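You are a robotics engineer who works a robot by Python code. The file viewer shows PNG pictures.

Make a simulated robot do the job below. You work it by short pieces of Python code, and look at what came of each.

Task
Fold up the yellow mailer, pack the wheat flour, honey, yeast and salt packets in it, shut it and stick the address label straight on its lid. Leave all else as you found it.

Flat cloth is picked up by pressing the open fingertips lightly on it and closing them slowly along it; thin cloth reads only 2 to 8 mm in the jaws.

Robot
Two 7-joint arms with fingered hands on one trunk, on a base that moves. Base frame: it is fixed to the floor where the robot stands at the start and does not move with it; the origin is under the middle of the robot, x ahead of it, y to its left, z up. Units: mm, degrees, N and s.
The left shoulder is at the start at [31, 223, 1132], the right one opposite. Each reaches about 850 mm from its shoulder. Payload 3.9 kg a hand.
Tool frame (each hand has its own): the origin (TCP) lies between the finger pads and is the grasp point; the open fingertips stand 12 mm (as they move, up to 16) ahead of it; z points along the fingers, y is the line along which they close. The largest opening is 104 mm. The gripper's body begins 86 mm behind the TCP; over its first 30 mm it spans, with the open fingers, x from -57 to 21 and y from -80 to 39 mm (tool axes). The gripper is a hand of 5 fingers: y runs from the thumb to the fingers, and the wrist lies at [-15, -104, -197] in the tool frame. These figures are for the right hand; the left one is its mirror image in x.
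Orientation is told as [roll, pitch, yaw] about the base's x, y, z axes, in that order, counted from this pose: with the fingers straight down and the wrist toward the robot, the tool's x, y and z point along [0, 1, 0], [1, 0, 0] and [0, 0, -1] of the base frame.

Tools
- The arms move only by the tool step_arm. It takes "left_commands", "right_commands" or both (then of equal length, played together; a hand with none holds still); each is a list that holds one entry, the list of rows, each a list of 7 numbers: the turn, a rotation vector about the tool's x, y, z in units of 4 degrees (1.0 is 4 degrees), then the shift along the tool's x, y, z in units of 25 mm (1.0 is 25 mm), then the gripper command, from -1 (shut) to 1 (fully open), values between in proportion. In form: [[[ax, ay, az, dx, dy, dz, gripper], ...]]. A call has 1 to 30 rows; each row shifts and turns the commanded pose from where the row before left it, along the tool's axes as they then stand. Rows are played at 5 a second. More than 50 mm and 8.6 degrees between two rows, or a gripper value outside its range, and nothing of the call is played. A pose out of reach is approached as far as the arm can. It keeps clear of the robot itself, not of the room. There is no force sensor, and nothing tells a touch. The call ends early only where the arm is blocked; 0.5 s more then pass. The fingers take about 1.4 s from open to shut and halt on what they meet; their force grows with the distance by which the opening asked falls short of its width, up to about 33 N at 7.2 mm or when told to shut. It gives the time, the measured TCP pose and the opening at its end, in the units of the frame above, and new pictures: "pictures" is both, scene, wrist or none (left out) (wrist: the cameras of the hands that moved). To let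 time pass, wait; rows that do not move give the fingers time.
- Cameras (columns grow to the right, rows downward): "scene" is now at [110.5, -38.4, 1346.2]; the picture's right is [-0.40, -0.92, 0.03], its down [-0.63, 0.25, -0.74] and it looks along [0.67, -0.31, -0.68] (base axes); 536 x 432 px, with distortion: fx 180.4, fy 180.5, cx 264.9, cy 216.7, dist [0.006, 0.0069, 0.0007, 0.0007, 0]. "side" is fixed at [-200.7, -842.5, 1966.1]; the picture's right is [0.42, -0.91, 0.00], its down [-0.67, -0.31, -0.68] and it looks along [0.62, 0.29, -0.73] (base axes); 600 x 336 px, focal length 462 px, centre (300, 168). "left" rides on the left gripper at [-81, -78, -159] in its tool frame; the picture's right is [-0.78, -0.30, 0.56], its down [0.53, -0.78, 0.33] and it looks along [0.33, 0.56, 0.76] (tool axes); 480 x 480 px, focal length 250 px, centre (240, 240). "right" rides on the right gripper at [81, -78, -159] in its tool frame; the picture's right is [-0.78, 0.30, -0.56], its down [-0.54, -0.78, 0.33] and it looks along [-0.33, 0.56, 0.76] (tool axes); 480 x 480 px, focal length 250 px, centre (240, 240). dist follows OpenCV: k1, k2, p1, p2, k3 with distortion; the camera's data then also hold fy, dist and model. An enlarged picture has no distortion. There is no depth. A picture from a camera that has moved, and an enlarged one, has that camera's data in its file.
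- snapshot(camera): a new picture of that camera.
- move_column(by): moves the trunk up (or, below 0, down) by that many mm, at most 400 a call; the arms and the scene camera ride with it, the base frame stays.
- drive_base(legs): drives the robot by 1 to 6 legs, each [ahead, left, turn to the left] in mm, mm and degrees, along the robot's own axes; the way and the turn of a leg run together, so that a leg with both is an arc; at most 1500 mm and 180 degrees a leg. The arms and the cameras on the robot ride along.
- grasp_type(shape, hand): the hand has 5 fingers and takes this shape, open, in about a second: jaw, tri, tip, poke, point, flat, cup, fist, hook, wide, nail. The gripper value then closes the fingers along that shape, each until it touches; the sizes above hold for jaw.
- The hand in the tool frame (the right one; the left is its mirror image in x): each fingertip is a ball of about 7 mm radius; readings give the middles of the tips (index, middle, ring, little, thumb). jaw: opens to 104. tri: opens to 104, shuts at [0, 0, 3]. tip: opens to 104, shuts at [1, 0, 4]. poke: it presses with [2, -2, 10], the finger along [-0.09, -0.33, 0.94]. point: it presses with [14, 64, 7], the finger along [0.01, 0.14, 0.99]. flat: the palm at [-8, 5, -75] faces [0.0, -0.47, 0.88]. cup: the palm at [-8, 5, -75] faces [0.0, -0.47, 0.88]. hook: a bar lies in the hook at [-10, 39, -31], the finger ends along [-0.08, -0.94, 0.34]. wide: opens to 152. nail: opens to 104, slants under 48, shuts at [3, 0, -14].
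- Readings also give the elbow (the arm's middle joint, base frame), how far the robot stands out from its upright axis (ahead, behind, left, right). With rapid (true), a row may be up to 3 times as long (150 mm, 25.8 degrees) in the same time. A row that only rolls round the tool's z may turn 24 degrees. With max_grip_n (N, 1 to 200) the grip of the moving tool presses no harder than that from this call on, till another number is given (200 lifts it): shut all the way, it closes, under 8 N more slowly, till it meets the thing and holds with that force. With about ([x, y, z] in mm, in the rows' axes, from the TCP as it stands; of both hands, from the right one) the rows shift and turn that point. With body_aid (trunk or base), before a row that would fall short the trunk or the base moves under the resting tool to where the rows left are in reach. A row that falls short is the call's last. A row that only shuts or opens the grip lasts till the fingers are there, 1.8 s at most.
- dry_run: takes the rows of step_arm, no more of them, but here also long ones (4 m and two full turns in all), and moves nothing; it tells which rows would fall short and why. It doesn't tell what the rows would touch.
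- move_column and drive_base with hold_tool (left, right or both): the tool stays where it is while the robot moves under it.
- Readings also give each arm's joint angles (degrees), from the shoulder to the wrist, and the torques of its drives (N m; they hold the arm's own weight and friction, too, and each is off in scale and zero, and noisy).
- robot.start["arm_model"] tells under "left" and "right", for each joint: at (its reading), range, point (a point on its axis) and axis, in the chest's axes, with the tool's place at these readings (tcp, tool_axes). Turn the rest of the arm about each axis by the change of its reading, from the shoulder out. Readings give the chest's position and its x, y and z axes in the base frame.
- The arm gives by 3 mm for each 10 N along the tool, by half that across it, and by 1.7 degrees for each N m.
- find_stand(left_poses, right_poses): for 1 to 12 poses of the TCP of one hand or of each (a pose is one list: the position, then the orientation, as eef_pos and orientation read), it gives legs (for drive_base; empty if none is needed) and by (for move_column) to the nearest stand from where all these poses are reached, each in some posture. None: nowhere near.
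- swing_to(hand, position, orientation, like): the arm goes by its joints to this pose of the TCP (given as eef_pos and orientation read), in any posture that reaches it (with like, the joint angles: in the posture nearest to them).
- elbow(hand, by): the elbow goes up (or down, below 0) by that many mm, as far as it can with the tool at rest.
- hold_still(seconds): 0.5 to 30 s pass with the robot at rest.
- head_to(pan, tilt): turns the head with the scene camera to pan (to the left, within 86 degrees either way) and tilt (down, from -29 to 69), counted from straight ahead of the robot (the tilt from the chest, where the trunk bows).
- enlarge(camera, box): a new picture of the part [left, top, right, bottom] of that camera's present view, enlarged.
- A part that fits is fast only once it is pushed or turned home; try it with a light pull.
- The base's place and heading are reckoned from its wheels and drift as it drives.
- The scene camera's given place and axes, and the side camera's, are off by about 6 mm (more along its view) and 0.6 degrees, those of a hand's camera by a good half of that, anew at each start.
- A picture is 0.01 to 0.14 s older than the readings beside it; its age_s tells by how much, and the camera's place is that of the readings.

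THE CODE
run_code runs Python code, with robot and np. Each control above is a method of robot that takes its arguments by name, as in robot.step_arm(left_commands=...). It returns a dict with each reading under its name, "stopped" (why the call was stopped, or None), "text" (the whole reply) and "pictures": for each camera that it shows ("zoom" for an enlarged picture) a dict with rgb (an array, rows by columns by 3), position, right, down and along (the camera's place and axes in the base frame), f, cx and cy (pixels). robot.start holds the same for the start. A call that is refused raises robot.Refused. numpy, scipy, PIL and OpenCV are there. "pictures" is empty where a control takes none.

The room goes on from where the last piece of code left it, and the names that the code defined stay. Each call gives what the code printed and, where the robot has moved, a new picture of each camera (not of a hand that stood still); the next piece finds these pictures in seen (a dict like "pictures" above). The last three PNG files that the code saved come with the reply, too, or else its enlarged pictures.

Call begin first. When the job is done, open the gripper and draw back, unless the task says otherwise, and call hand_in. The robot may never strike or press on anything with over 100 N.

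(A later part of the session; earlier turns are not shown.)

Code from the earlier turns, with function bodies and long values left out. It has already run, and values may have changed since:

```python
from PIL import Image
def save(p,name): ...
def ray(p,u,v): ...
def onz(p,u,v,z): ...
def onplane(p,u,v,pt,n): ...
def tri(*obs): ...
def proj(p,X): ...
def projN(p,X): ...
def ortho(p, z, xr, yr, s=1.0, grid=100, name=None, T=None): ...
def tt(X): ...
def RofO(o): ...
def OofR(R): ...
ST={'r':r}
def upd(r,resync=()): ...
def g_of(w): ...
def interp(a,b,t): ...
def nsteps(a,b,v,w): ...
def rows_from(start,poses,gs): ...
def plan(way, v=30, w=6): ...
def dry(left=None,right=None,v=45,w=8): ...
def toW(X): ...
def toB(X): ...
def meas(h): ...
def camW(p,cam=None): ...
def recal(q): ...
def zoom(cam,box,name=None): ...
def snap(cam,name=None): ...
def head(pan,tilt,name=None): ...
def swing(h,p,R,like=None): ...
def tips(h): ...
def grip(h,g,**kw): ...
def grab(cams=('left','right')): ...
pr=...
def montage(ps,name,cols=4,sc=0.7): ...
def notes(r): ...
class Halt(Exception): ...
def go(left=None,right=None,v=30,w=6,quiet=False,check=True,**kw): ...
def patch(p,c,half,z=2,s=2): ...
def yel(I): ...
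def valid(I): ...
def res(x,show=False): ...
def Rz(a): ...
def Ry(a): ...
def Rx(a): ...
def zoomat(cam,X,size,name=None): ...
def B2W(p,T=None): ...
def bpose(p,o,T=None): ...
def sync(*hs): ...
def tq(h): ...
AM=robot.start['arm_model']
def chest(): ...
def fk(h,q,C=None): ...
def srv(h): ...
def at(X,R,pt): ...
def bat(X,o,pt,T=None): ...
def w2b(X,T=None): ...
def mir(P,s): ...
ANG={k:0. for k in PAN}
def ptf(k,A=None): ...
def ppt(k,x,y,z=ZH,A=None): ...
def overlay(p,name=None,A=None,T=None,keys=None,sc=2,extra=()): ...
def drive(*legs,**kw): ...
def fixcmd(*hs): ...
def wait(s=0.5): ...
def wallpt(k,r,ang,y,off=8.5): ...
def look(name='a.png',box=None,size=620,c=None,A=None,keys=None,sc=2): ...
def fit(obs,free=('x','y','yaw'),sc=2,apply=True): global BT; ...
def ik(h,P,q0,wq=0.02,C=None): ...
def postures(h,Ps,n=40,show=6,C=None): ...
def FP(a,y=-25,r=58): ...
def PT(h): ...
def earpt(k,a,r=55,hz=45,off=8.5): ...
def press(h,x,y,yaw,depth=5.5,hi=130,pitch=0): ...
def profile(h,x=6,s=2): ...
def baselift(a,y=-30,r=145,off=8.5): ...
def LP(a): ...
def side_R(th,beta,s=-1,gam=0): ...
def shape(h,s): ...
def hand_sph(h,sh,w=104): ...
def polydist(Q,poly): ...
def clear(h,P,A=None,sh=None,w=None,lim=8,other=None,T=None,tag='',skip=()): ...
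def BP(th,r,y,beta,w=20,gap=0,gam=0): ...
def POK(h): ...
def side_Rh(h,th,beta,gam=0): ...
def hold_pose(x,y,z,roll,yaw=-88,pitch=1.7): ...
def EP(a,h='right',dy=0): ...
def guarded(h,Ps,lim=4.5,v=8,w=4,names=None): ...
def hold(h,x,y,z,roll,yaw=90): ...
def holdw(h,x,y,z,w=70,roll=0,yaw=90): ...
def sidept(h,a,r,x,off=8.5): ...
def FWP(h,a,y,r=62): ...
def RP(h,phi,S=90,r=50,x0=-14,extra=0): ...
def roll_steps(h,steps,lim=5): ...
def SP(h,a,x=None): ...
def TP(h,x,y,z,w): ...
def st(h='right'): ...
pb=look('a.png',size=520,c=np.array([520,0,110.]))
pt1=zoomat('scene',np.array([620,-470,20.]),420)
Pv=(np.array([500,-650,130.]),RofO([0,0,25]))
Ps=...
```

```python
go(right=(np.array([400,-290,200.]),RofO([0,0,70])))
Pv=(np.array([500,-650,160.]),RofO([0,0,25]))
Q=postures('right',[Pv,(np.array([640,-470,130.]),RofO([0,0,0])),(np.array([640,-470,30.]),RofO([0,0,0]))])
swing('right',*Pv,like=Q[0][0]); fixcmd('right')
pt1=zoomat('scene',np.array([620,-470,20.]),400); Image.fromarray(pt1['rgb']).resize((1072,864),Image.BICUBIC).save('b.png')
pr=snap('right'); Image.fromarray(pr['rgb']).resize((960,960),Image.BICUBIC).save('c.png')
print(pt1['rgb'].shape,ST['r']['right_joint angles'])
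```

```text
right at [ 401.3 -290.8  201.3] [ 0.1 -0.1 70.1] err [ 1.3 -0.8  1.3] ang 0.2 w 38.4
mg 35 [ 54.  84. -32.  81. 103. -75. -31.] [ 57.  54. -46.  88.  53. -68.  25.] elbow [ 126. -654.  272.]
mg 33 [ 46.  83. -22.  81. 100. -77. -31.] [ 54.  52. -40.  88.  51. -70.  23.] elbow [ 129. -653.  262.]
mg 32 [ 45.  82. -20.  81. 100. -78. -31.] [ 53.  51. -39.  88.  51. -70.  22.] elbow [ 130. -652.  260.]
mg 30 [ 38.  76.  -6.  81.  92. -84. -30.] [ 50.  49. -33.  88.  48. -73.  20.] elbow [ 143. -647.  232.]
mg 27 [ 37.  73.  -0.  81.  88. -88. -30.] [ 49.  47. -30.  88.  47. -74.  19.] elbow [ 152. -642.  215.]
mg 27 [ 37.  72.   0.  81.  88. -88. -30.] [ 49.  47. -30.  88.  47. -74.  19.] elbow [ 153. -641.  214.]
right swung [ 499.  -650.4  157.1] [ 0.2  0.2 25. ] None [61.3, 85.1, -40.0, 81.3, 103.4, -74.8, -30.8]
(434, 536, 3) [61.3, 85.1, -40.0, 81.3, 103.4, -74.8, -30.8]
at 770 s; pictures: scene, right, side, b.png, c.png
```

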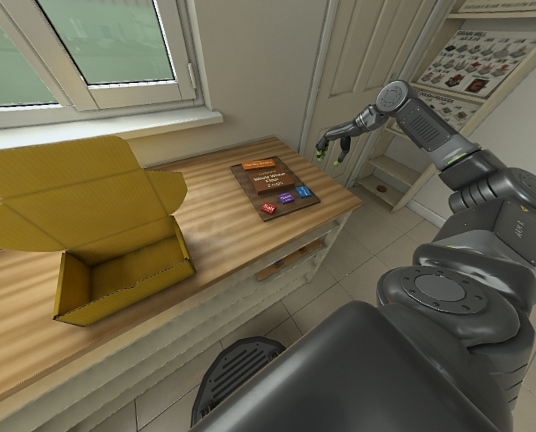

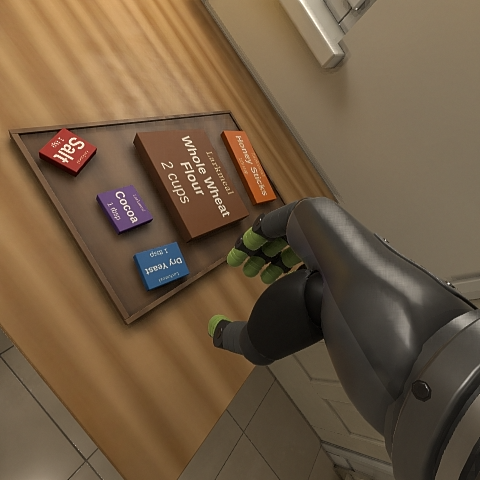

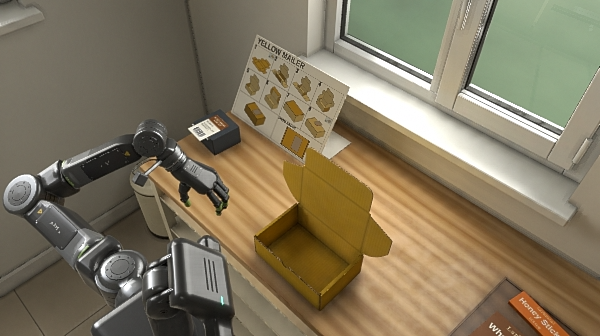

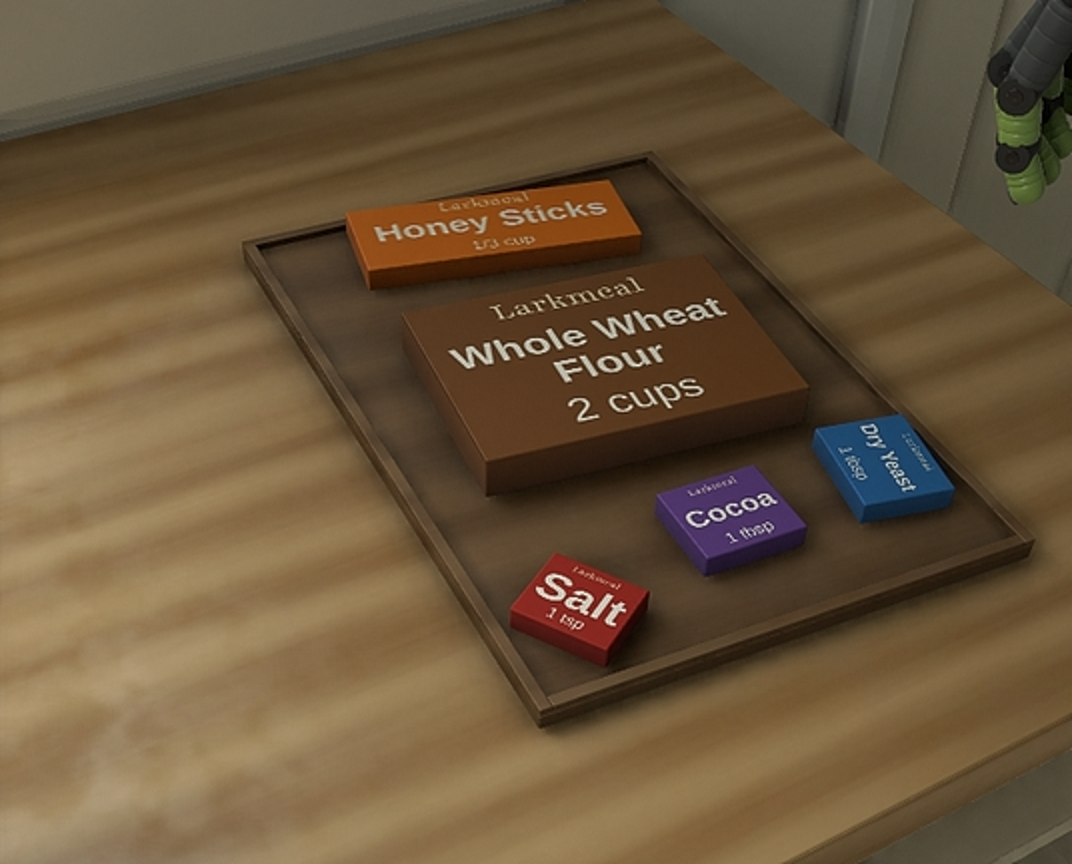

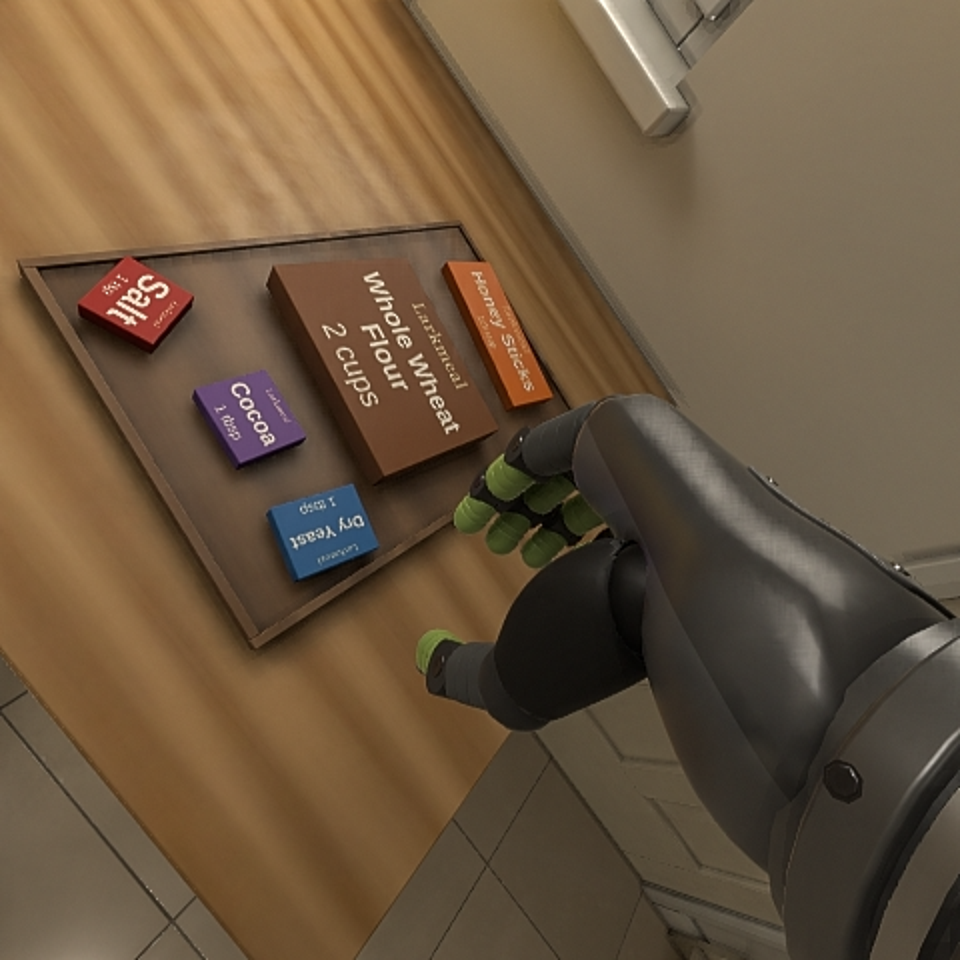

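```python
def s_(u,v): return (u/2-.5,v/1.991-.5)
def r_(u,v): return (u/2-.5,v/2-.5)
D={'flour':[((486,462),(274,266)),((401,314),(405,257)),((703,255),(498,430)),((809,385),(383,475))],
'honey':[((368,271),(447,262)),((346,213),(484,262)),((609,181),(553,398)),((642,233),(514,408))],
'yeast':[((864,504),(268,508)),((814,429),(353,484)),((899,414),(379,546)),((954,487),(295,577))],
'salt':[((511,607),(130,257)),((555,553),(194,297)),((649,592),(150,347)),((607,649),(79,304))],
'cocoa':[((707,558),(194,390)),((657,495),(266,370)),((753,464),(305,437)),((806,523),(238,463))],
'tray':[((541,711),(19,261)),((243,243),(461,221)),((1034,540),(254,648))]}
```

```text
at 770 s; pictures: none, as the robot has not moved
```

```python
PK={}
for k,L in D.items():
    X=[tri((pt1,*s_(*a)),(pr,*r_(*b))) for a,b in L]; C=np.array([x[0] for x in X]); print(k,C.round(1).tolist(),[x[1][0] for x in X])
    if len(C)==4:
        ex=(C[1]-C[0]+C[2]-C[3])/2; ey=(C[0]-C[3]+C[1]-C[2])/2
        yaw=np.degrees((np.arctan2(ex[1],ex[0])*np.linalg.norm(ex)+np.arctan2(-ey[0],ey[1])*np.linalg.norm(ey))/(np.linalg.norm(ex)+np.linalg.norm(ey)))
        PK[k]=dict(c=C.mean(0),lx=np.linalg.norm(ex),ly=np.linalg.norm(ey),yaw=yaw); print('   ',PK[k])
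# bottom corners for height
for k,uv,i in [('flour',(488,496),0),('honey',(371,289),0),('yeast',(864,522),0),('salt',(607,666),3),('tray',(541,727),0)]:
    top=tri((pt1,*s_(*D[k][i][0])),(pr,*r_(*D[k][i][1])))[0]
    o,d=ray(pt1,*s_(*uv)); t=((top-o)[:2]@d[:2])/(d[:2]@d[:2]); print(k,top[2],(o+d*t)[2])
look('a.png',size=520,c=np.array([520,0,110.]))
```

```text
flour [[606.3, -431.9, 28.8], [719.0, -450.6, 30.1], [689.0, -611.1, 31.6], [575.7, -590.8, 33.3]] [1.4, 2.2, 1.8, 1.3]
    {'c': array([ 647.5, -521.1,   31. ]), 'lx': np.float64(114.63967155851245), 'ly': np.float64(162.5306119835953), 'yaw': np.float64(-10.359263971552739)}
honey [[772.5, -460.2, 19.9], [817.8, -471.7, 23.1], [784.8, -617.3, 21.2], [732.1, -603.8, 21.6]] [2.1, 4.1, 2.1, 2.5]
    {'c': array([ 776.8, -538.2,   21.4]), 'lx': np.float64(50.6349064551562), 'ly': np.float64(149.14505883248341), 'yaw': np.float64(-14.26412449606066)}
yeast [[506.6, -569.7, 22.2], [560.6, -584.3, 20.6], [548.9, -626.7, 21.3], [494.1, -611.2, 24.5]] [1.0, 0.9, 0.9, 0.6]
    {'c': array([ 527.5, -598. ,   22.1]), 'lx': np.float64(56.49157474554062), 'ly': np.float64(43.7537340777435), 'yaw': np.float64(-15.728745591994509)}
salt [[532.0, -400.2, 19.0], [550.2, -433.5, 18.9], [510.1, -455.7, 18.8], [492.4, -421.8, 19.1]] [1.1, 1.4, 1.8, 0.9]
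    {'c': array([ 521.2, -427.8,   19. ]), 'lx': np.float64(38.12654970768895), 'ly': np.float64(45.51732455741431), 'yaw': np.float64(-61.51881303561848)}
cocoa [[514.5, -488.7, 20.0], [559.3, -493.1, 19.8], [553.1, -542.7, 21.5], [508.7, -538.5, 22.5]] [1.2, 0.9, 1.4, 1.5]
    {'c': array([ 533.9, -515.8,   20.9]), 'lx': np.float64(44.74828280691812), 'ly': np.float64(50.09161329177946), 'yaw': np.float64(-6.237945657693204)}
tray [[483.7, -385.0, 10.4], [838.3, -419.8, 11.1], [457.6, -629.5, 13.5]] [0.9, 2.1, 0.1]
flour 28.813459149408942 10.106511243764999
honey 19.927680285235898 11.43659783631557
yeast 22.17827634699058 12.487218666720139
salt 19.109822757589725 9.659839878123876
tray 10.372955851504678 1.2608202483017976
at 770 s; pictures: a.png
```

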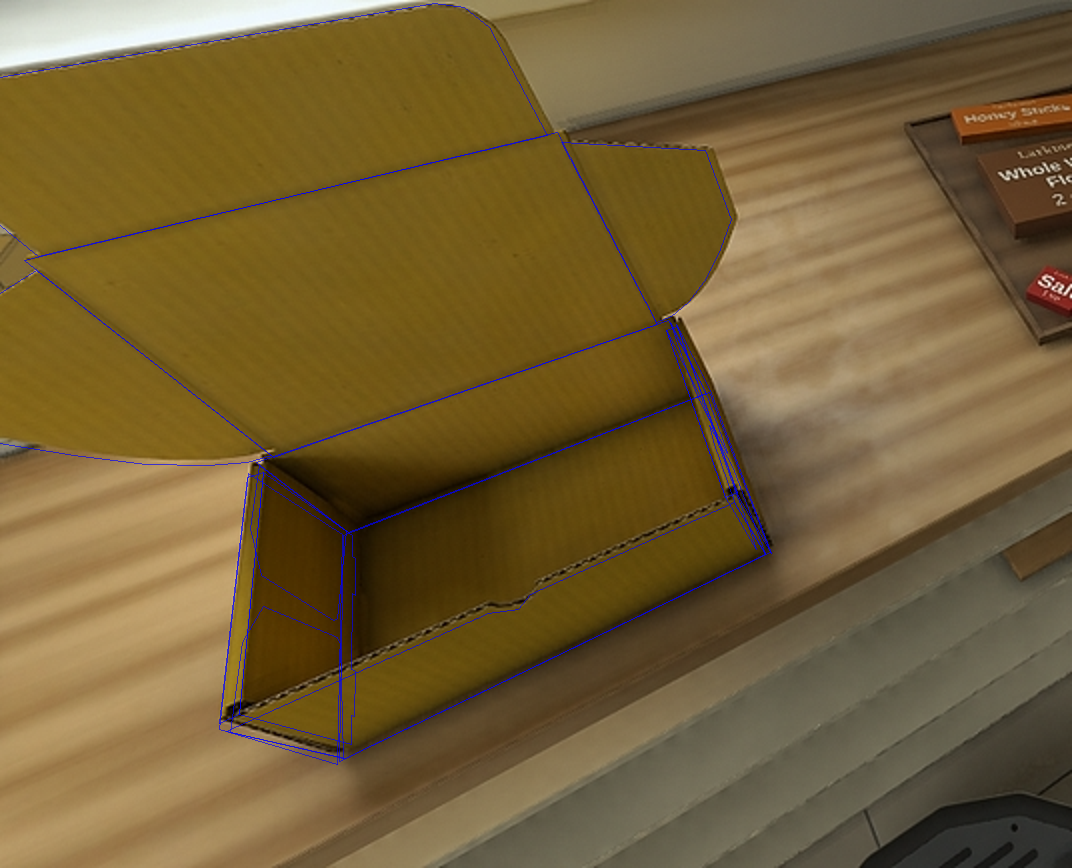

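```python
shape('right','wide')
WT={}
for w in (140,130,122,115,108):
    grip('right',w/76-1); wait(0.5); WT[w]=np.array(ST['r']['right_fingertips']); print(w,ST['r']['right_width'],WT[w].tolist())
grip('right',122/76-1)
F=PK['flour']
Pf=(np.array([F['c'][0],F['c'][1]+3,110.]),RofO([0,0,F['yaw']]))
dry(right=[Pf,(Pf[0]-[0,0,95],Pf[1])])
p=zoomat('scene',meas('right')[0]+[0,0,30],260); Image.fromarray(p['rgb']).resize((1072,864),Image.BICUBIC).save('b.png')
```

```text
right wide [[5.7, 82.0, -14.3], [-11.5, 83.3, -12.9], [-27.1, 82.5, -16.1], [-46.1, 78.3, -38.8], [-0.2, -83.0, -15.0]]
right w 140.6 [[6.0, 76.3, -8.4], [-11.1, 77.0, -7.7], [-26.9, 77.9, -12.7], [-45.1, 74.3, -32.7], [-0.3, -77.2, -8.8]] 
140 140.6 [[6.0, 76.3, -8.4], [-11.1, 77.0, -7.7], [-26.9, 77.9, -12.7], [-45.1, 74.3, -32.7], [-0.3, -77.2, -8.8]]
right w 129.1 [[6.2, 70.6, -5.1], [-10.7, 72.5, -3.9], [-26.9, 73.1, -8.2], [-43.2, 69.3, -28.8], [0.0, -70.8, -5.2]] 
130 130.0 [[5.8, 72.8, -5.0], [-10.7, 72.5, -3.9], [-26.9, 73.1, -8.2], [-43.2, 69.3, -28.8], [0.8, -72.6, -6.0]]
right w 122.1 [[6.1, 68.4, -1.8], [-10.4, 67.6, -1.8], [-26.4, 70.0, -5.5], [-43.0, 65.3, -25.8], [0.3, -68.3, -3.2]] 
122 122.1 [[5.6, 66.9, -1.8], [-10.4, 67.6, -1.8], [-27.1, 69.2, -4.2], [-43.0, 65.3, -25.8], [0.3, -68.3, -3.2]]
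right w 114.5 [[5.5, 62.2, 0.6], [-10.4, 63.8, 0.8], [-27.0, 64.7, -2.2], [-43.0, 62.2, -23.9], [0.2, -60.3, 0.5]] 
115 113.9 [[5.9, 62.4, -0.1], [-10.4, 63.8, 0.8], [-27.0, 64.7, -2.2], [-43.0, 62.2, -23.9], [0.0, -64.5, -0.8]]
right w 108.2 [[6.3, 61.1, 1.5], [-11.1, 60.8, 3.0], [-27.2, 62.0, -1.0], [-42.3, 58.8, -21.0], [-0.5, -59.0, 2.1]] 
108 107.4 [[6.3, 61.1, 1.5], [-11.1, 60.8, 3.0], [-27.2, 62.0, -1.0], [-42.3, 58.8, -21.0], [-0.2, -61.8, 0.9]]
right w 122.1 [[5.8, 67.3, -2.0], [-11.4, 68.1, -1.0], [-26.5, 69.6, -4.8], [-43.0, 65.8, -26.3], [-0.8, -68.1, -2.9]] 
every row is in reach
right fingertips at the last pose, as now bent (base frame): [[460.0, -1158.0, 867.0], [453.0, -1173.0, 866.0], [446.0, -1188.0, 870.0], [435.0, -1200.0, 891.0], [340.0, -1096.0, 868.0]]
at 781 s; pictures: scene, right, side, b.png
```

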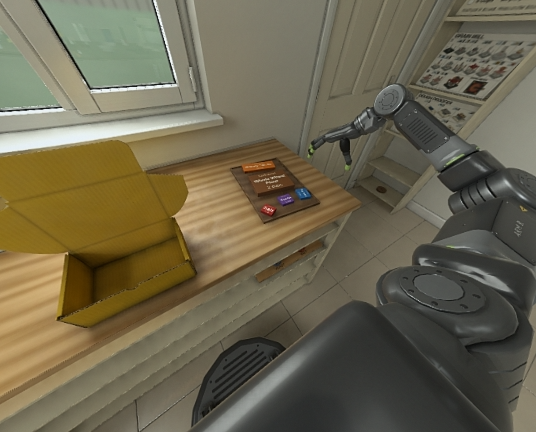

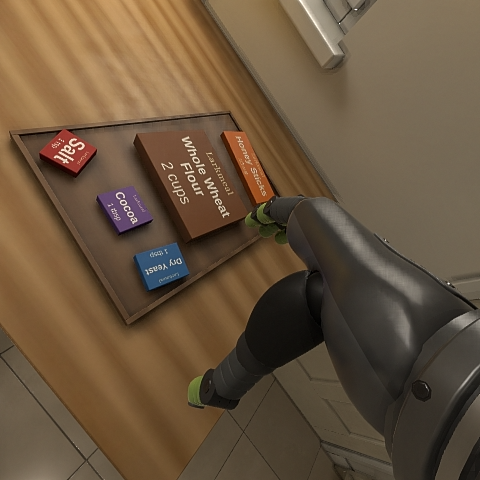

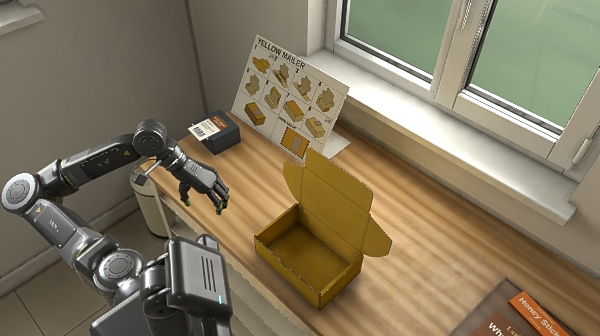

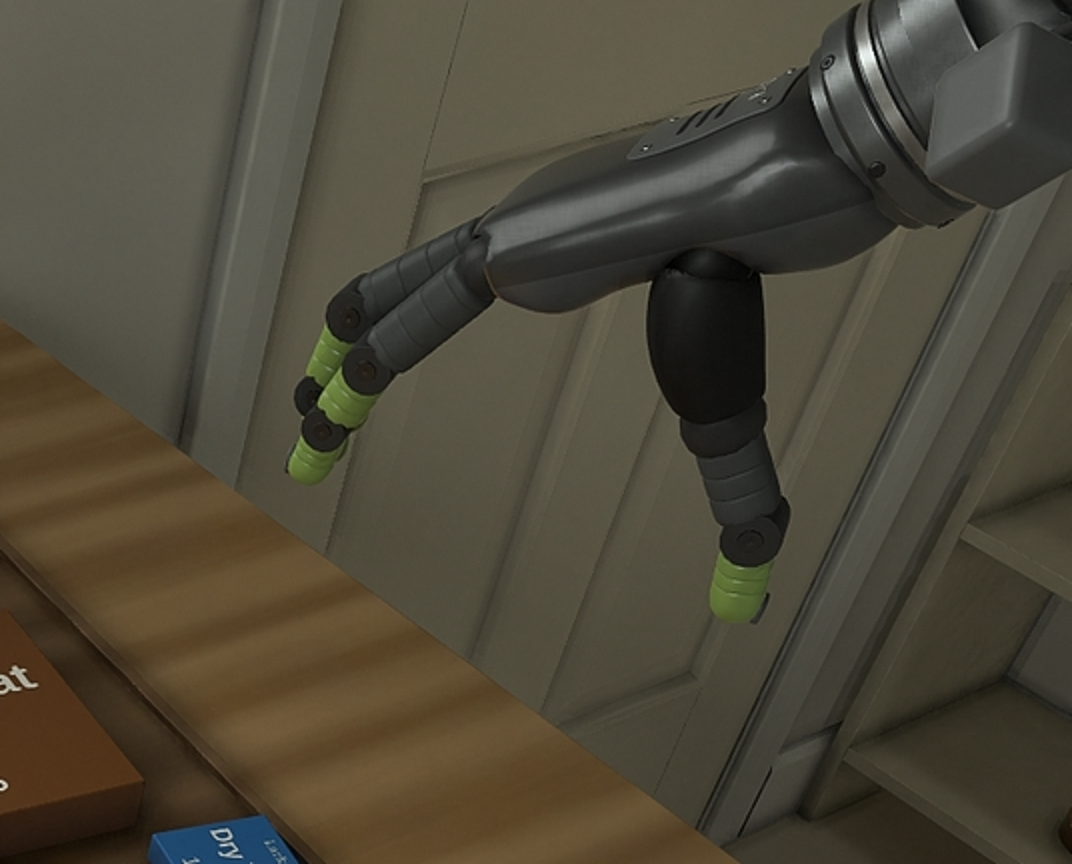

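```python
go(right=(Pf[0]-[0,0,30],Pf[1],136/76-1)); fixcmd('right')
def pkcorn(K,dz=0):
    return [K['c']+Rz(K['yaw'])@np.array([a*K['lx']/2,b*K['ly']/2,dz]) for a,b in [(-1,1),(1,1),(1,-1),(-1,-1)]]
def pkov(p,name,ks=None,sc=2):
    return overlay(p,name,keys=['base'],sc=sc,extra=[x for k in (ks or PK) for x in pkcorn(PK[k])])
pr2=snap('right'); pkov(pr2,'c.png')
p=zoomat('scene',np.array([620,-490,20.]),400); pkov(p,'b.png')
```

```text
right at [ 647.7 -519.1   80.5] [  0.2  -0.3 -10.3] err [ 0.2 -1.   0.5] ang 0.4 w 135.7
at 784 s; pictures: scene, right, side, c.png, b.png
```

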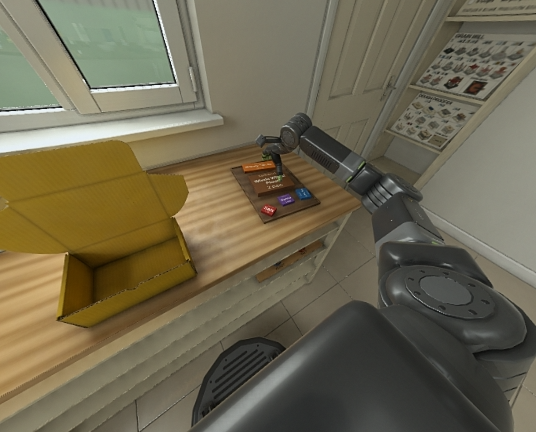

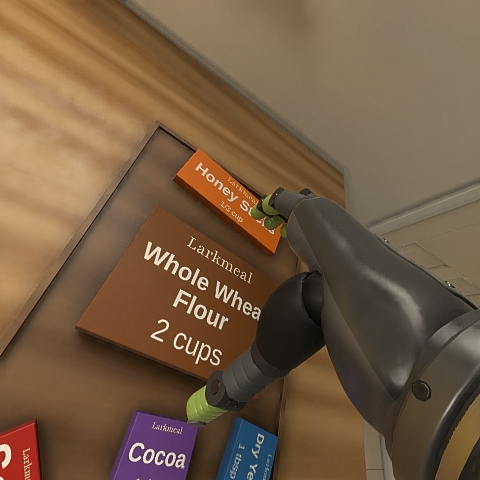

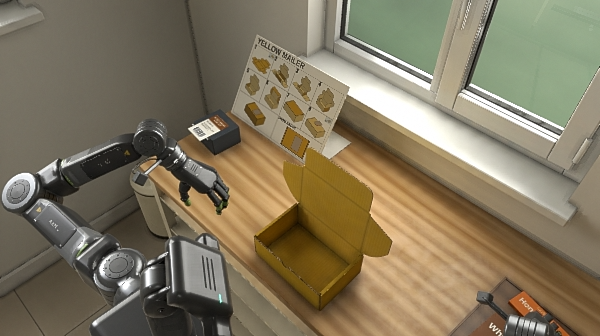

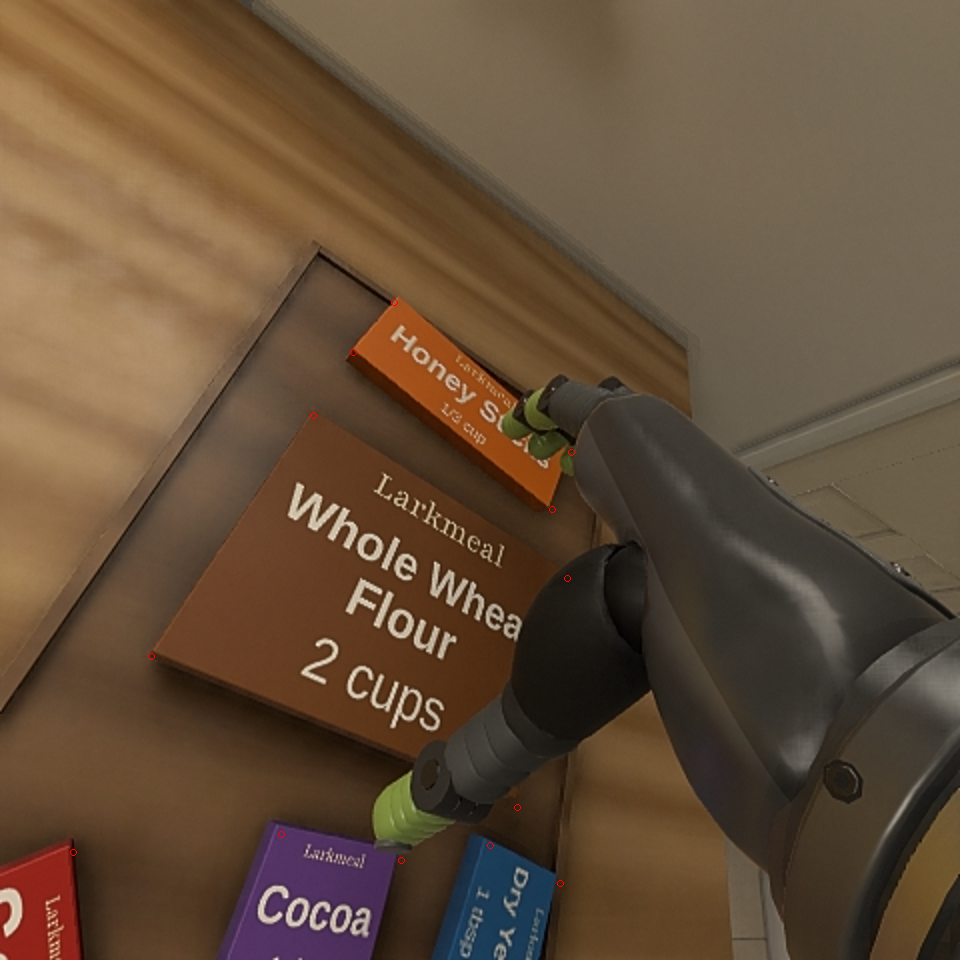

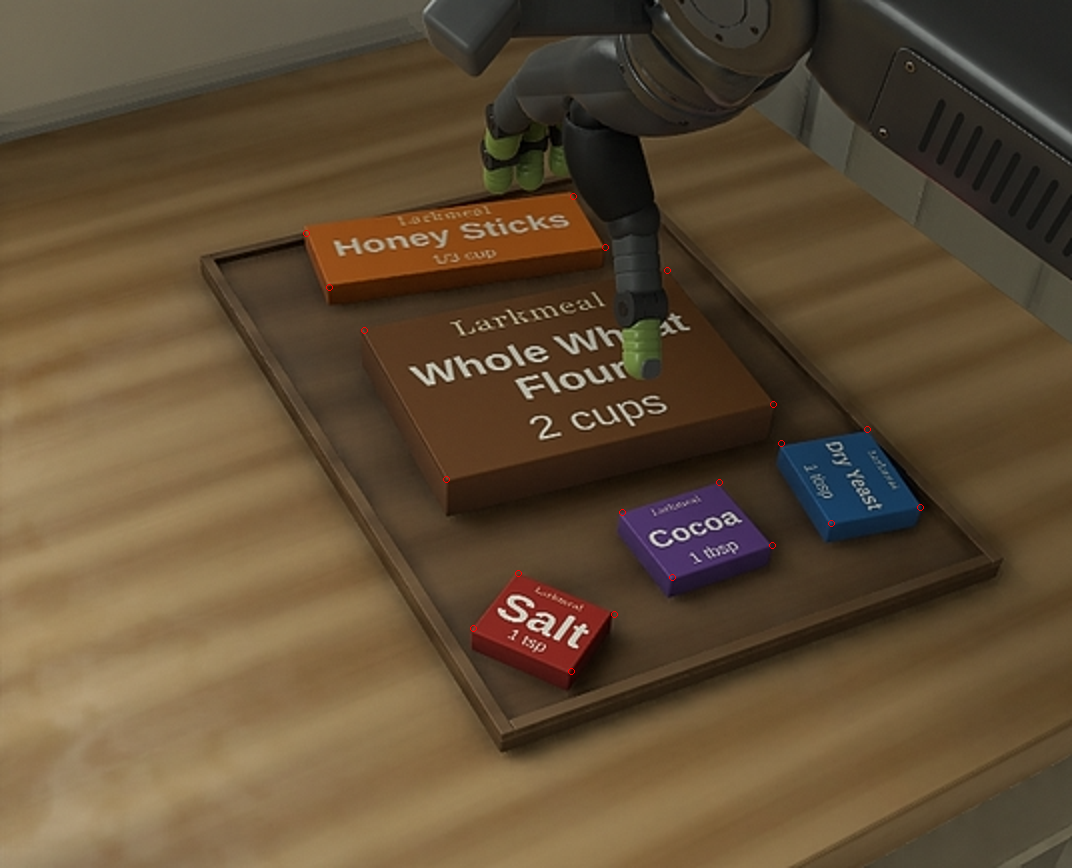

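```python
for k,i,uv in [('cocoa',1,(271,821)),('yeast',1,(478,836)),('yeast',2,(557,874)),('salt',2,(71,840)),('flour',0,(155,652)),('flour',1,(313,416)),('honey',0,(351,354)),('honey',1,(397,299)),('honey',3,(549,506)),('tray',1,(315,241))]:
    a,b=D[k][i]
    print(k,i,tri((pt1,*s_(*a)),(pr,*r_(*b)),(pr2,*r_(*uv))),tri((pt1,*s_(*a)),(pr2,*r_(*uv))),tri((pr,*r_(*b)),(pr2,*r_(*uv))))
```

```text
cocoa 1 (array([ 561. , -492. ,   17.5]), [2.4, 1.3, 2.6]) (array([ 561.3, -491.2,   19.1]), [2.3, 2.3]) (array([ 561.6, -490.8,   13.2]), [0.2, 0.2])
yeast 1 (array([ 562.5, -583.9,   17.3]), [2.6, 1.0, 2.5]) (array([ 562.7, -583. ,   18.6]), [2.5, 2.5]) (array([ 563. , -583.8,   13.7]), [0.4, 0.4])
yeast 2 (array([ 550.7, -627.5,   19. ]), [1.3, 1.5, 0.9]) (array([ 551.4, -627.9,   19.2]), [0.8, 0.8]) (array([ 550.7, -627.7,   17.3]), [0.9, 0.9])
salt 2 (array([ 529.9, -447.2,   -2.4]), [20.2, 13.4, 24.5]) (array([ 537.7, -449.8,   -1.6]), [21.2, 21.2]) (array([ 536.9, -428.3,  -46.9]), [7.1, 7.1])
flour 0 (array([ 607.1, -431.7,   28.3]), [1.2, 1.6, 0.6]) (array([ 607.4, -431.5,   29.7]), [0.2, 0.2]) (array([ 607.5, -431. ,   25.5]), [0.6, 0.6])
flour 1 (array([ 718.7, -450.8,   30.2]), [2.3, 2.1, 0.4]) (array([ 717.5, -450.1,   33.2]), [1.1, 1.1]) (array([ 718.7, -451. ,   28.3]), [0.9, 0.9])
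honey 0 (array([ 771.5, -459.8,   20. ]), [2.6, 1.8, 1.2]) (array([ 766.3, -457.5,   26.1]), [1.2, 1.2]) (array([ 772.8, -459.6,   16.9]), [0.0, 0.0])
honey 1 (array([ 819. , -471.9,   23.1]), [3.4, 4.9, 1.5]) (array([ 817.9, -471.2,   27.2]), [0.8, 0.8]) (array([ 820.5, -471.7,   19.7]), [3.1, 3.1])
honey 3 (array([ 735.6, -604.2,   19.1]), [2.7, 3.1, 1.6]) (array([ 735.4, -603.2,   21.7]), [1.6, 1.6]) (array([ 737.3, -604.5,   15.7]), [1.7, 1.7])
tray 1 (array([ 838.9, -419.7,   11.2]), [1.8, 2.5, 0.7]) (array([ 838.2, -419.5,   13.3]), [0.4, 0.4]) (array([ 841.1, -419. ,    8.3]), [1.5, 1.5])
at 784 s; pictures: none, as the robot has not moved
```

```python
Pg=(np.array([648.5,-518.,15.5]),RofO([0,0,-10.2]))
go(right=(Pg[0]+[0,0,25],Pg[1],134/76-1),v=15)
go(right=Pg,v=6)
pkov(snap('right'),'c.png',['flour'])
grip('right',-1,max_grip_n=14); wait(0.8); print(ST['r']['right_width'],ST['r']['right_fingertips'],meas('right')[0])
p=zoomat('scene',np.array([620,-490,20.]),300); pkov(p,'b.png')
```

```text
right at [ 649.  -519.1   41.1] [  0.2  -0.2 -10.3] err [ 0.5 -1.1  0.6] ang 0.3 w 134.4
right at [ 647.4 -518.8   16.9] [  0.2  -0.3 -10.3] err [-1.1 -0.8  1.4] ang 0.4 w 134.4
right w 115.3 [[5.9, 64.9, -0.4], [-11.2, 63.6, 1.4], [-27.7, 63.7, -1.6], [-43.3, 56.2, -18.8], [0.7, -62.6, -0.9]] 
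115.3 [[6.2, 64.9, -1.6], [-11.2, 63.6, 1.4], [-27.7, 63.7, -1.6], [-43.3, 56.2, -18.8], [0.7, -62.6, -0.9]] [ 647.7 -517.9   17. ]
at 789 s; pictures: scene, right, side, c.png, b.png
```

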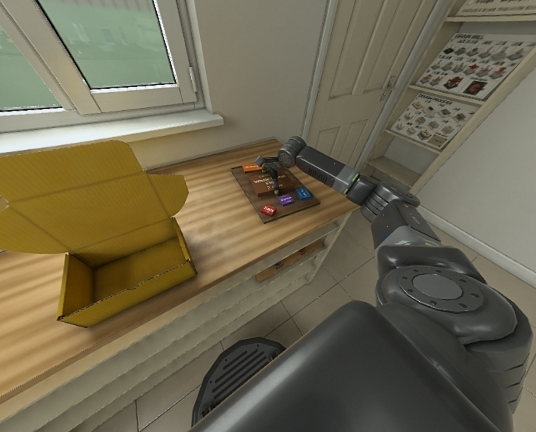

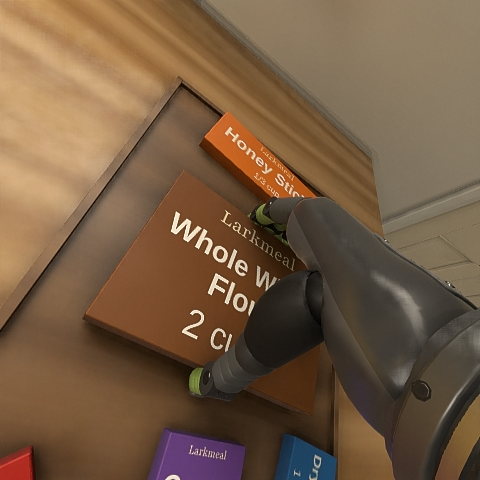

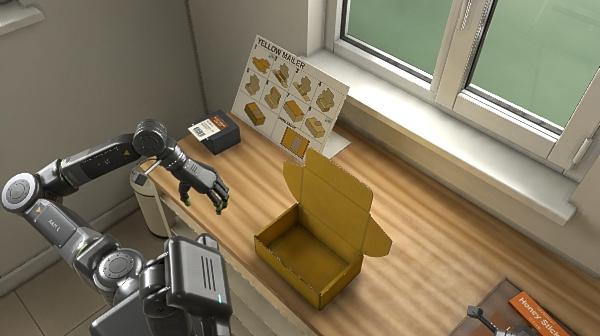

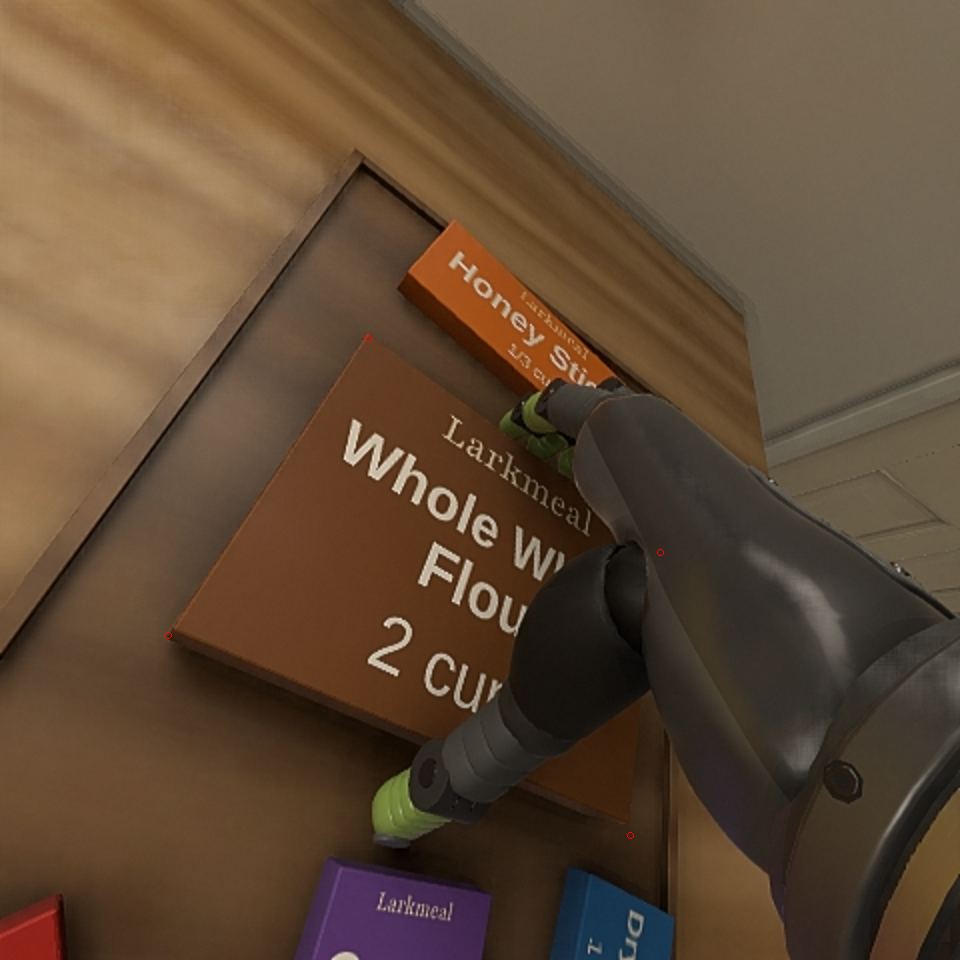

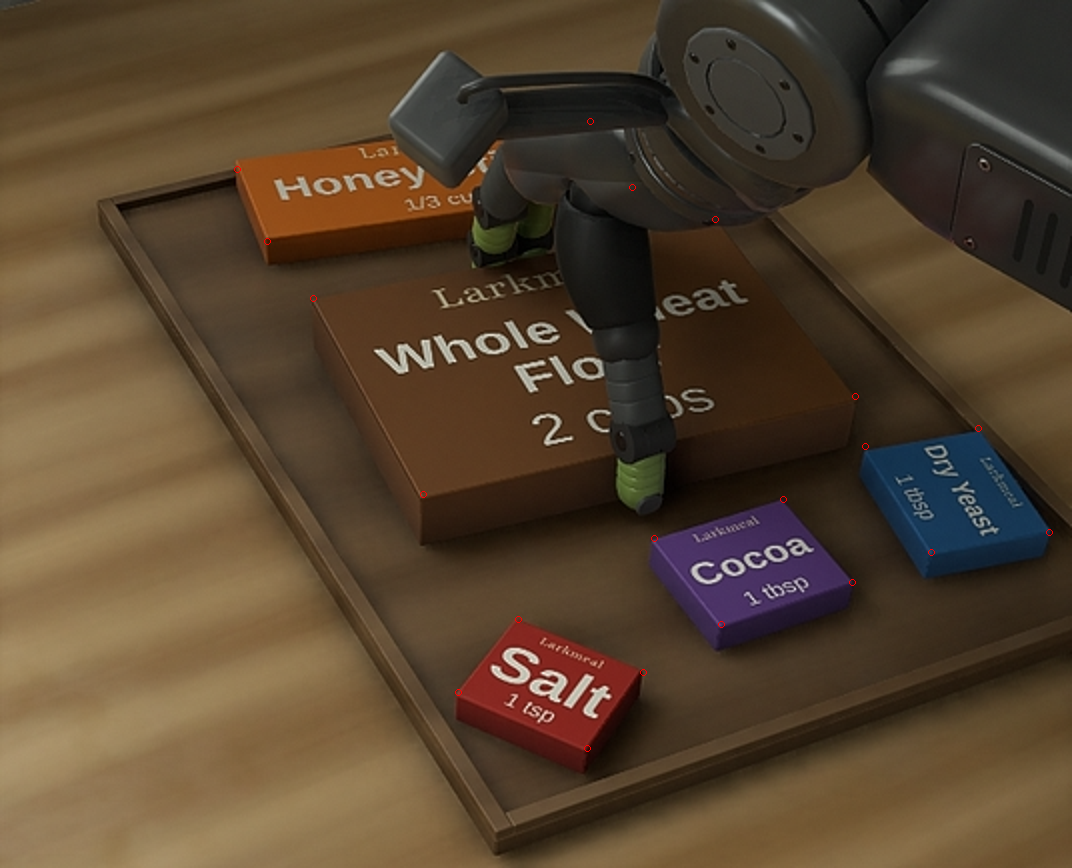

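```python
go(right=(Pg[0]+[0,0,15],Pg[1]),v=4); print(ST['r']['right_fingertips'],tq('right'))
pa=snap('right')
go(right=(Pg[0]+[0,0,50],Pg[1]),v=8); print(ST['r']['right_fingertips'],tq('right'))
p=zoomat('scene',np.array([620,-490,40.]),300); Image.fromarray(p['rgb']).resize((1072,864),Image.BICUBIC).save('b.png')
print({k:v for k,v in ST['r'].items() if 'elbow' in k or 'stand' in k or 'out' in k})
```

```text
right at [ 648.8 -517.4   31.7] [  0.2  -0.3 -10.3] err [0.3 0.6 1.2] ang 0.4 w 114.8
[[5.7, 66.6, -1.5], [-11.2, 63.6, 1.4], [-27.7, 63.7, -1.6], [-43.3, 56.2, -18.8], [0.2, -62.8, -0.9]] [15.5  5.6  7.8  2.3 -0.5  0.9  0. ]
right at [ 647.8 -519.1   64.2] [  0.2  -0.2 -10.3] err [-0.7 -1.1 -1.3] ang 0.3 w 114.0
[[6.0, 64.9, -0.7], [-11.2, 63.6, 1.4], [-27.7, 63.7, -1.6], [-43.3, 56.2, -18.8], [-0.7, -63.7, -0.7]] [15.7  5.2  7.8  2.1 -0.5  0.9  0.1]
{'left_elbow': [159.8, -25.0, 1145.9], 'right_elbow': [4.8, -1072.6, 1051.2], "right joints allow a turn about the tool's z of": [120.0, -90.0], 'stands out': [671.0, 392.0, 616.0, 562.0]}
at 791 s; pictures: scene, right, side, b.png
```

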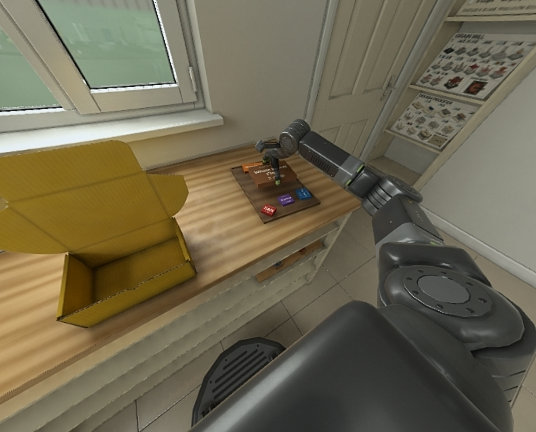

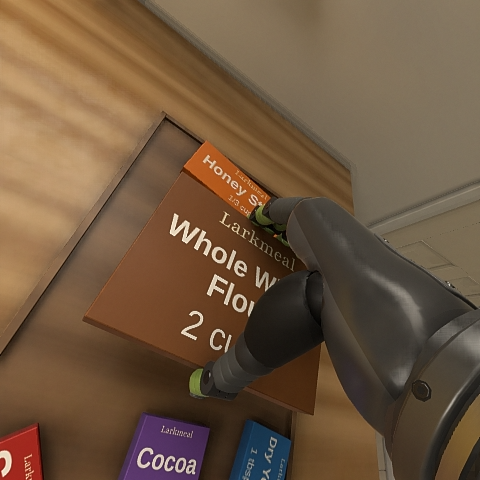

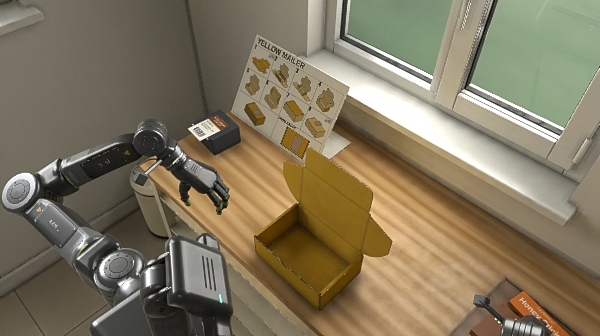

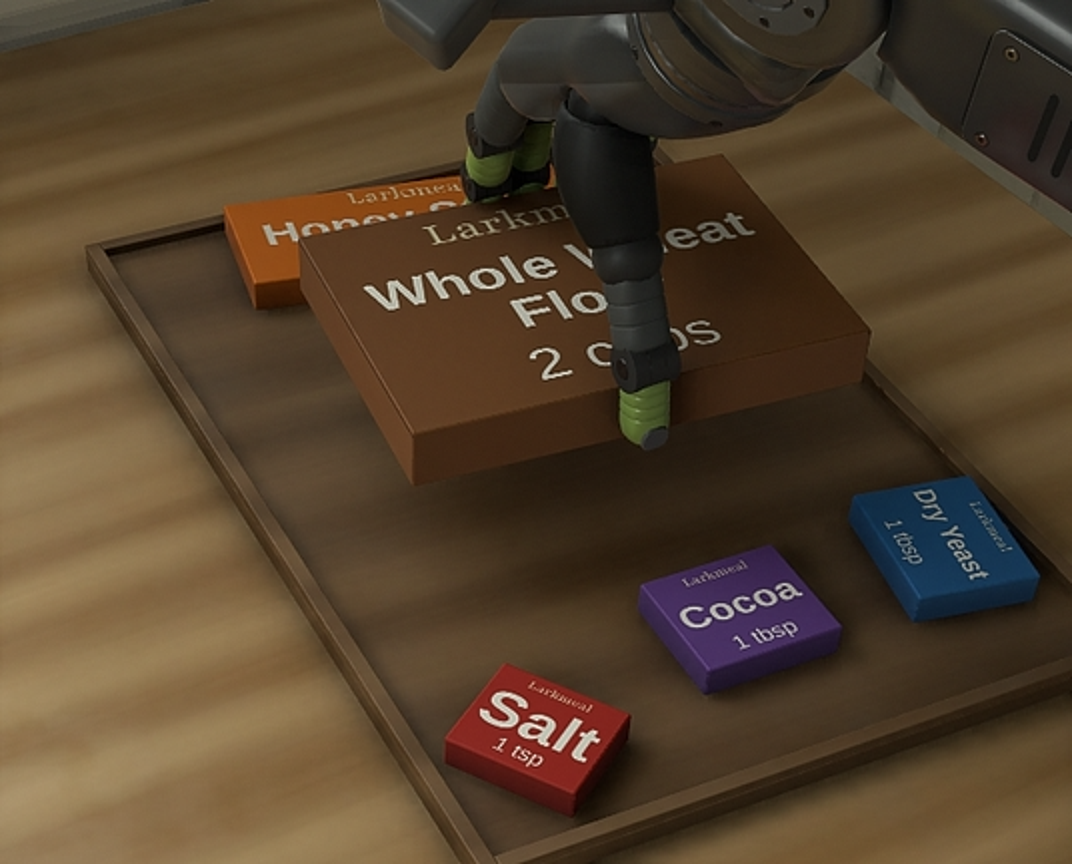

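```python
go(right=[(np.array([600,-480,125.]),RofO([0,0,-8])),(np.array([520,-390,130.]),RofO([0,0,0]))],v=14,w=3)
drive([-35,160,0]); head(0,48)
print(meas('right')[0],ST['r']['right_joint angles'],ST['r']['right_width'])
pb=look('a.png',size=520,c=np.array([520,0,110.]))
```

```text
right at [ 518.5 -387.9  131.6] [0.1 0.1 0. ] err [-1.5  2.1  1.6] ang 0.1 w 114.0
base [21.4 53.4] -0.3999999999999986 None []
[ 486.9 -221.6  132. ] [67.0, 63.8, -48.4, 122.2, 60.0, -86.7, 49.0] 113.7
at 798 s; pictures: scene, right, left, side, a.png
```

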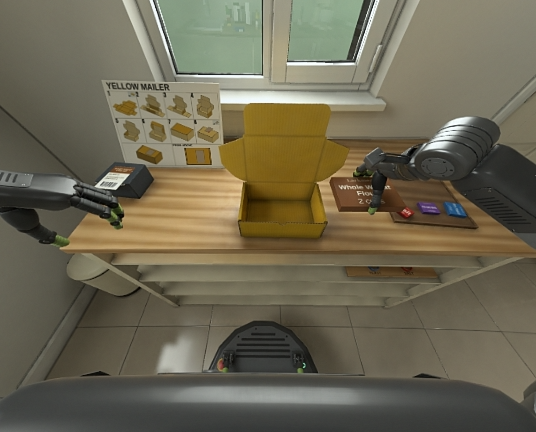

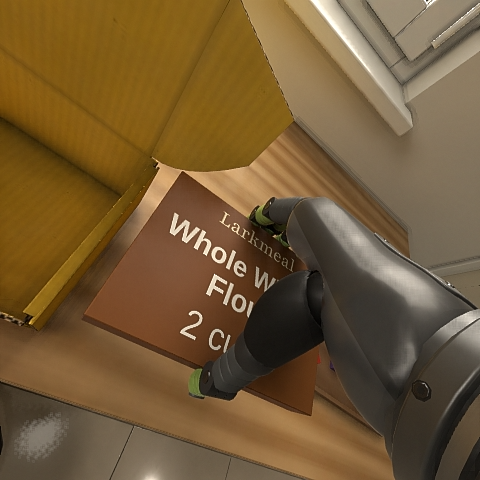

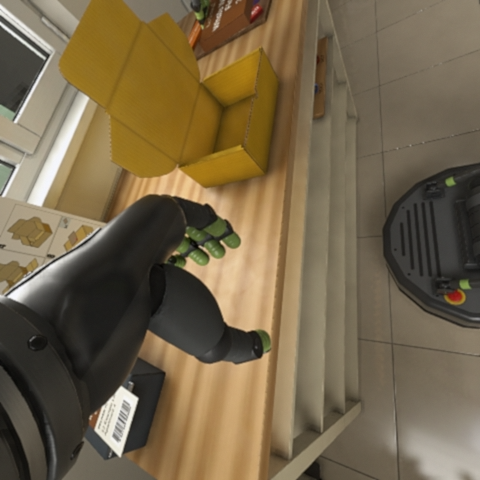

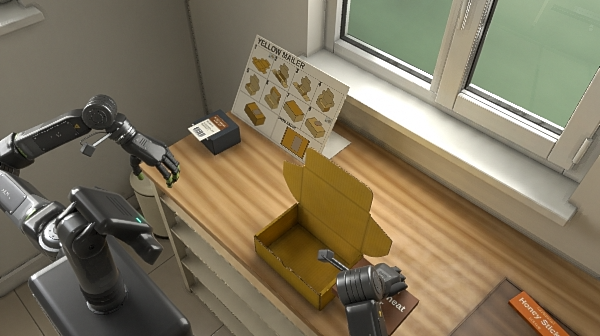

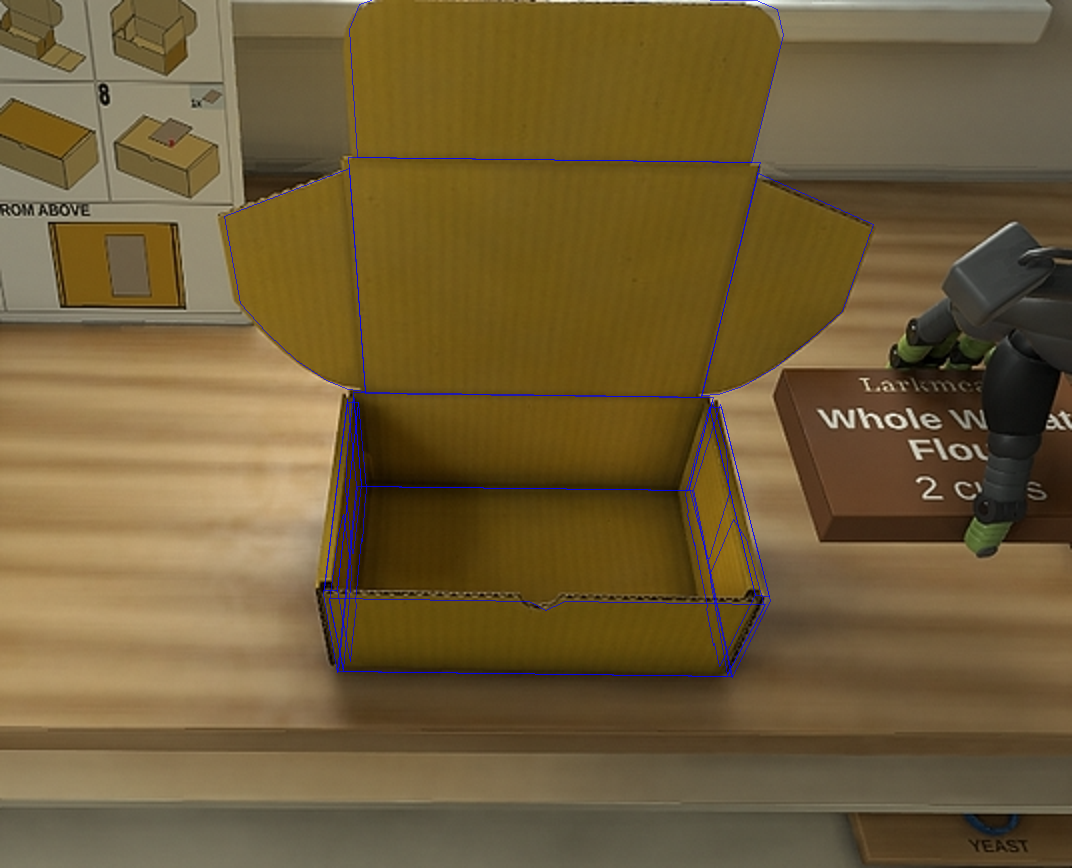

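```python
fit([(pb,'lid',(316,112),(343,157)),(pb,'lid',(316,-112),(760,163)),(pb,'lid',(161.5,112),(362,392)),(pb,'lid',(161.5,-112),(702,396)),(pb,'base',(-79,123.5,0),(333,668)),(pb,'base',(-79,-123.5,0),(731,674)),(pb,'DL',(282,185),(220,215)),(pb,'DR',(282,-185),(873,226))],free=('x','y','yaw','B'))
ANG['F']=89
Ps=[bat([-6,-100,128],[0,0,0],[0,0,0]),bat([0,3,120],[0,0,0],[0,0,0])]
dry(right=Ps+[bat([0,3,15],[0,0,0],[0,0,0])])
go(right=Ps,v=14); fixcmd('right')
pb=look('a.png',size=420,c=np.array([500,0,70.]),keys=['base','F','B'])
overlay(snap('right'),'c.png',keys=['base','F','B'])
p=zoomat('left',B2W([0,0,80]),380); overlay(p,'b.png',keys=['base','F','B'])
```

```text
{'x': 502.3, 'y': 1.7, 'yaw': -0.9, 'B': 85.4} res [1.4 0.7 1.1 2.1 1.5 1.9 1.4 0.6]
every row is in reach
right fingertips at the last pose, as now bent (base frame): [[500.0, -606.0, 866.0], [492.0, -620.0, 862.0], [486.0, -637.0, 866.0], [474.0, -648.0, 884.0], [377.0, -565.0, 866.0]]
right at [504.5   3.1 121. ] [ 0.   0.  -0.8] err [ 2.1 -1.6  1. ] ang 0.1 w 113.7
at 803 s; pictures: scene, right, side, a.png, c.png, b.png
```

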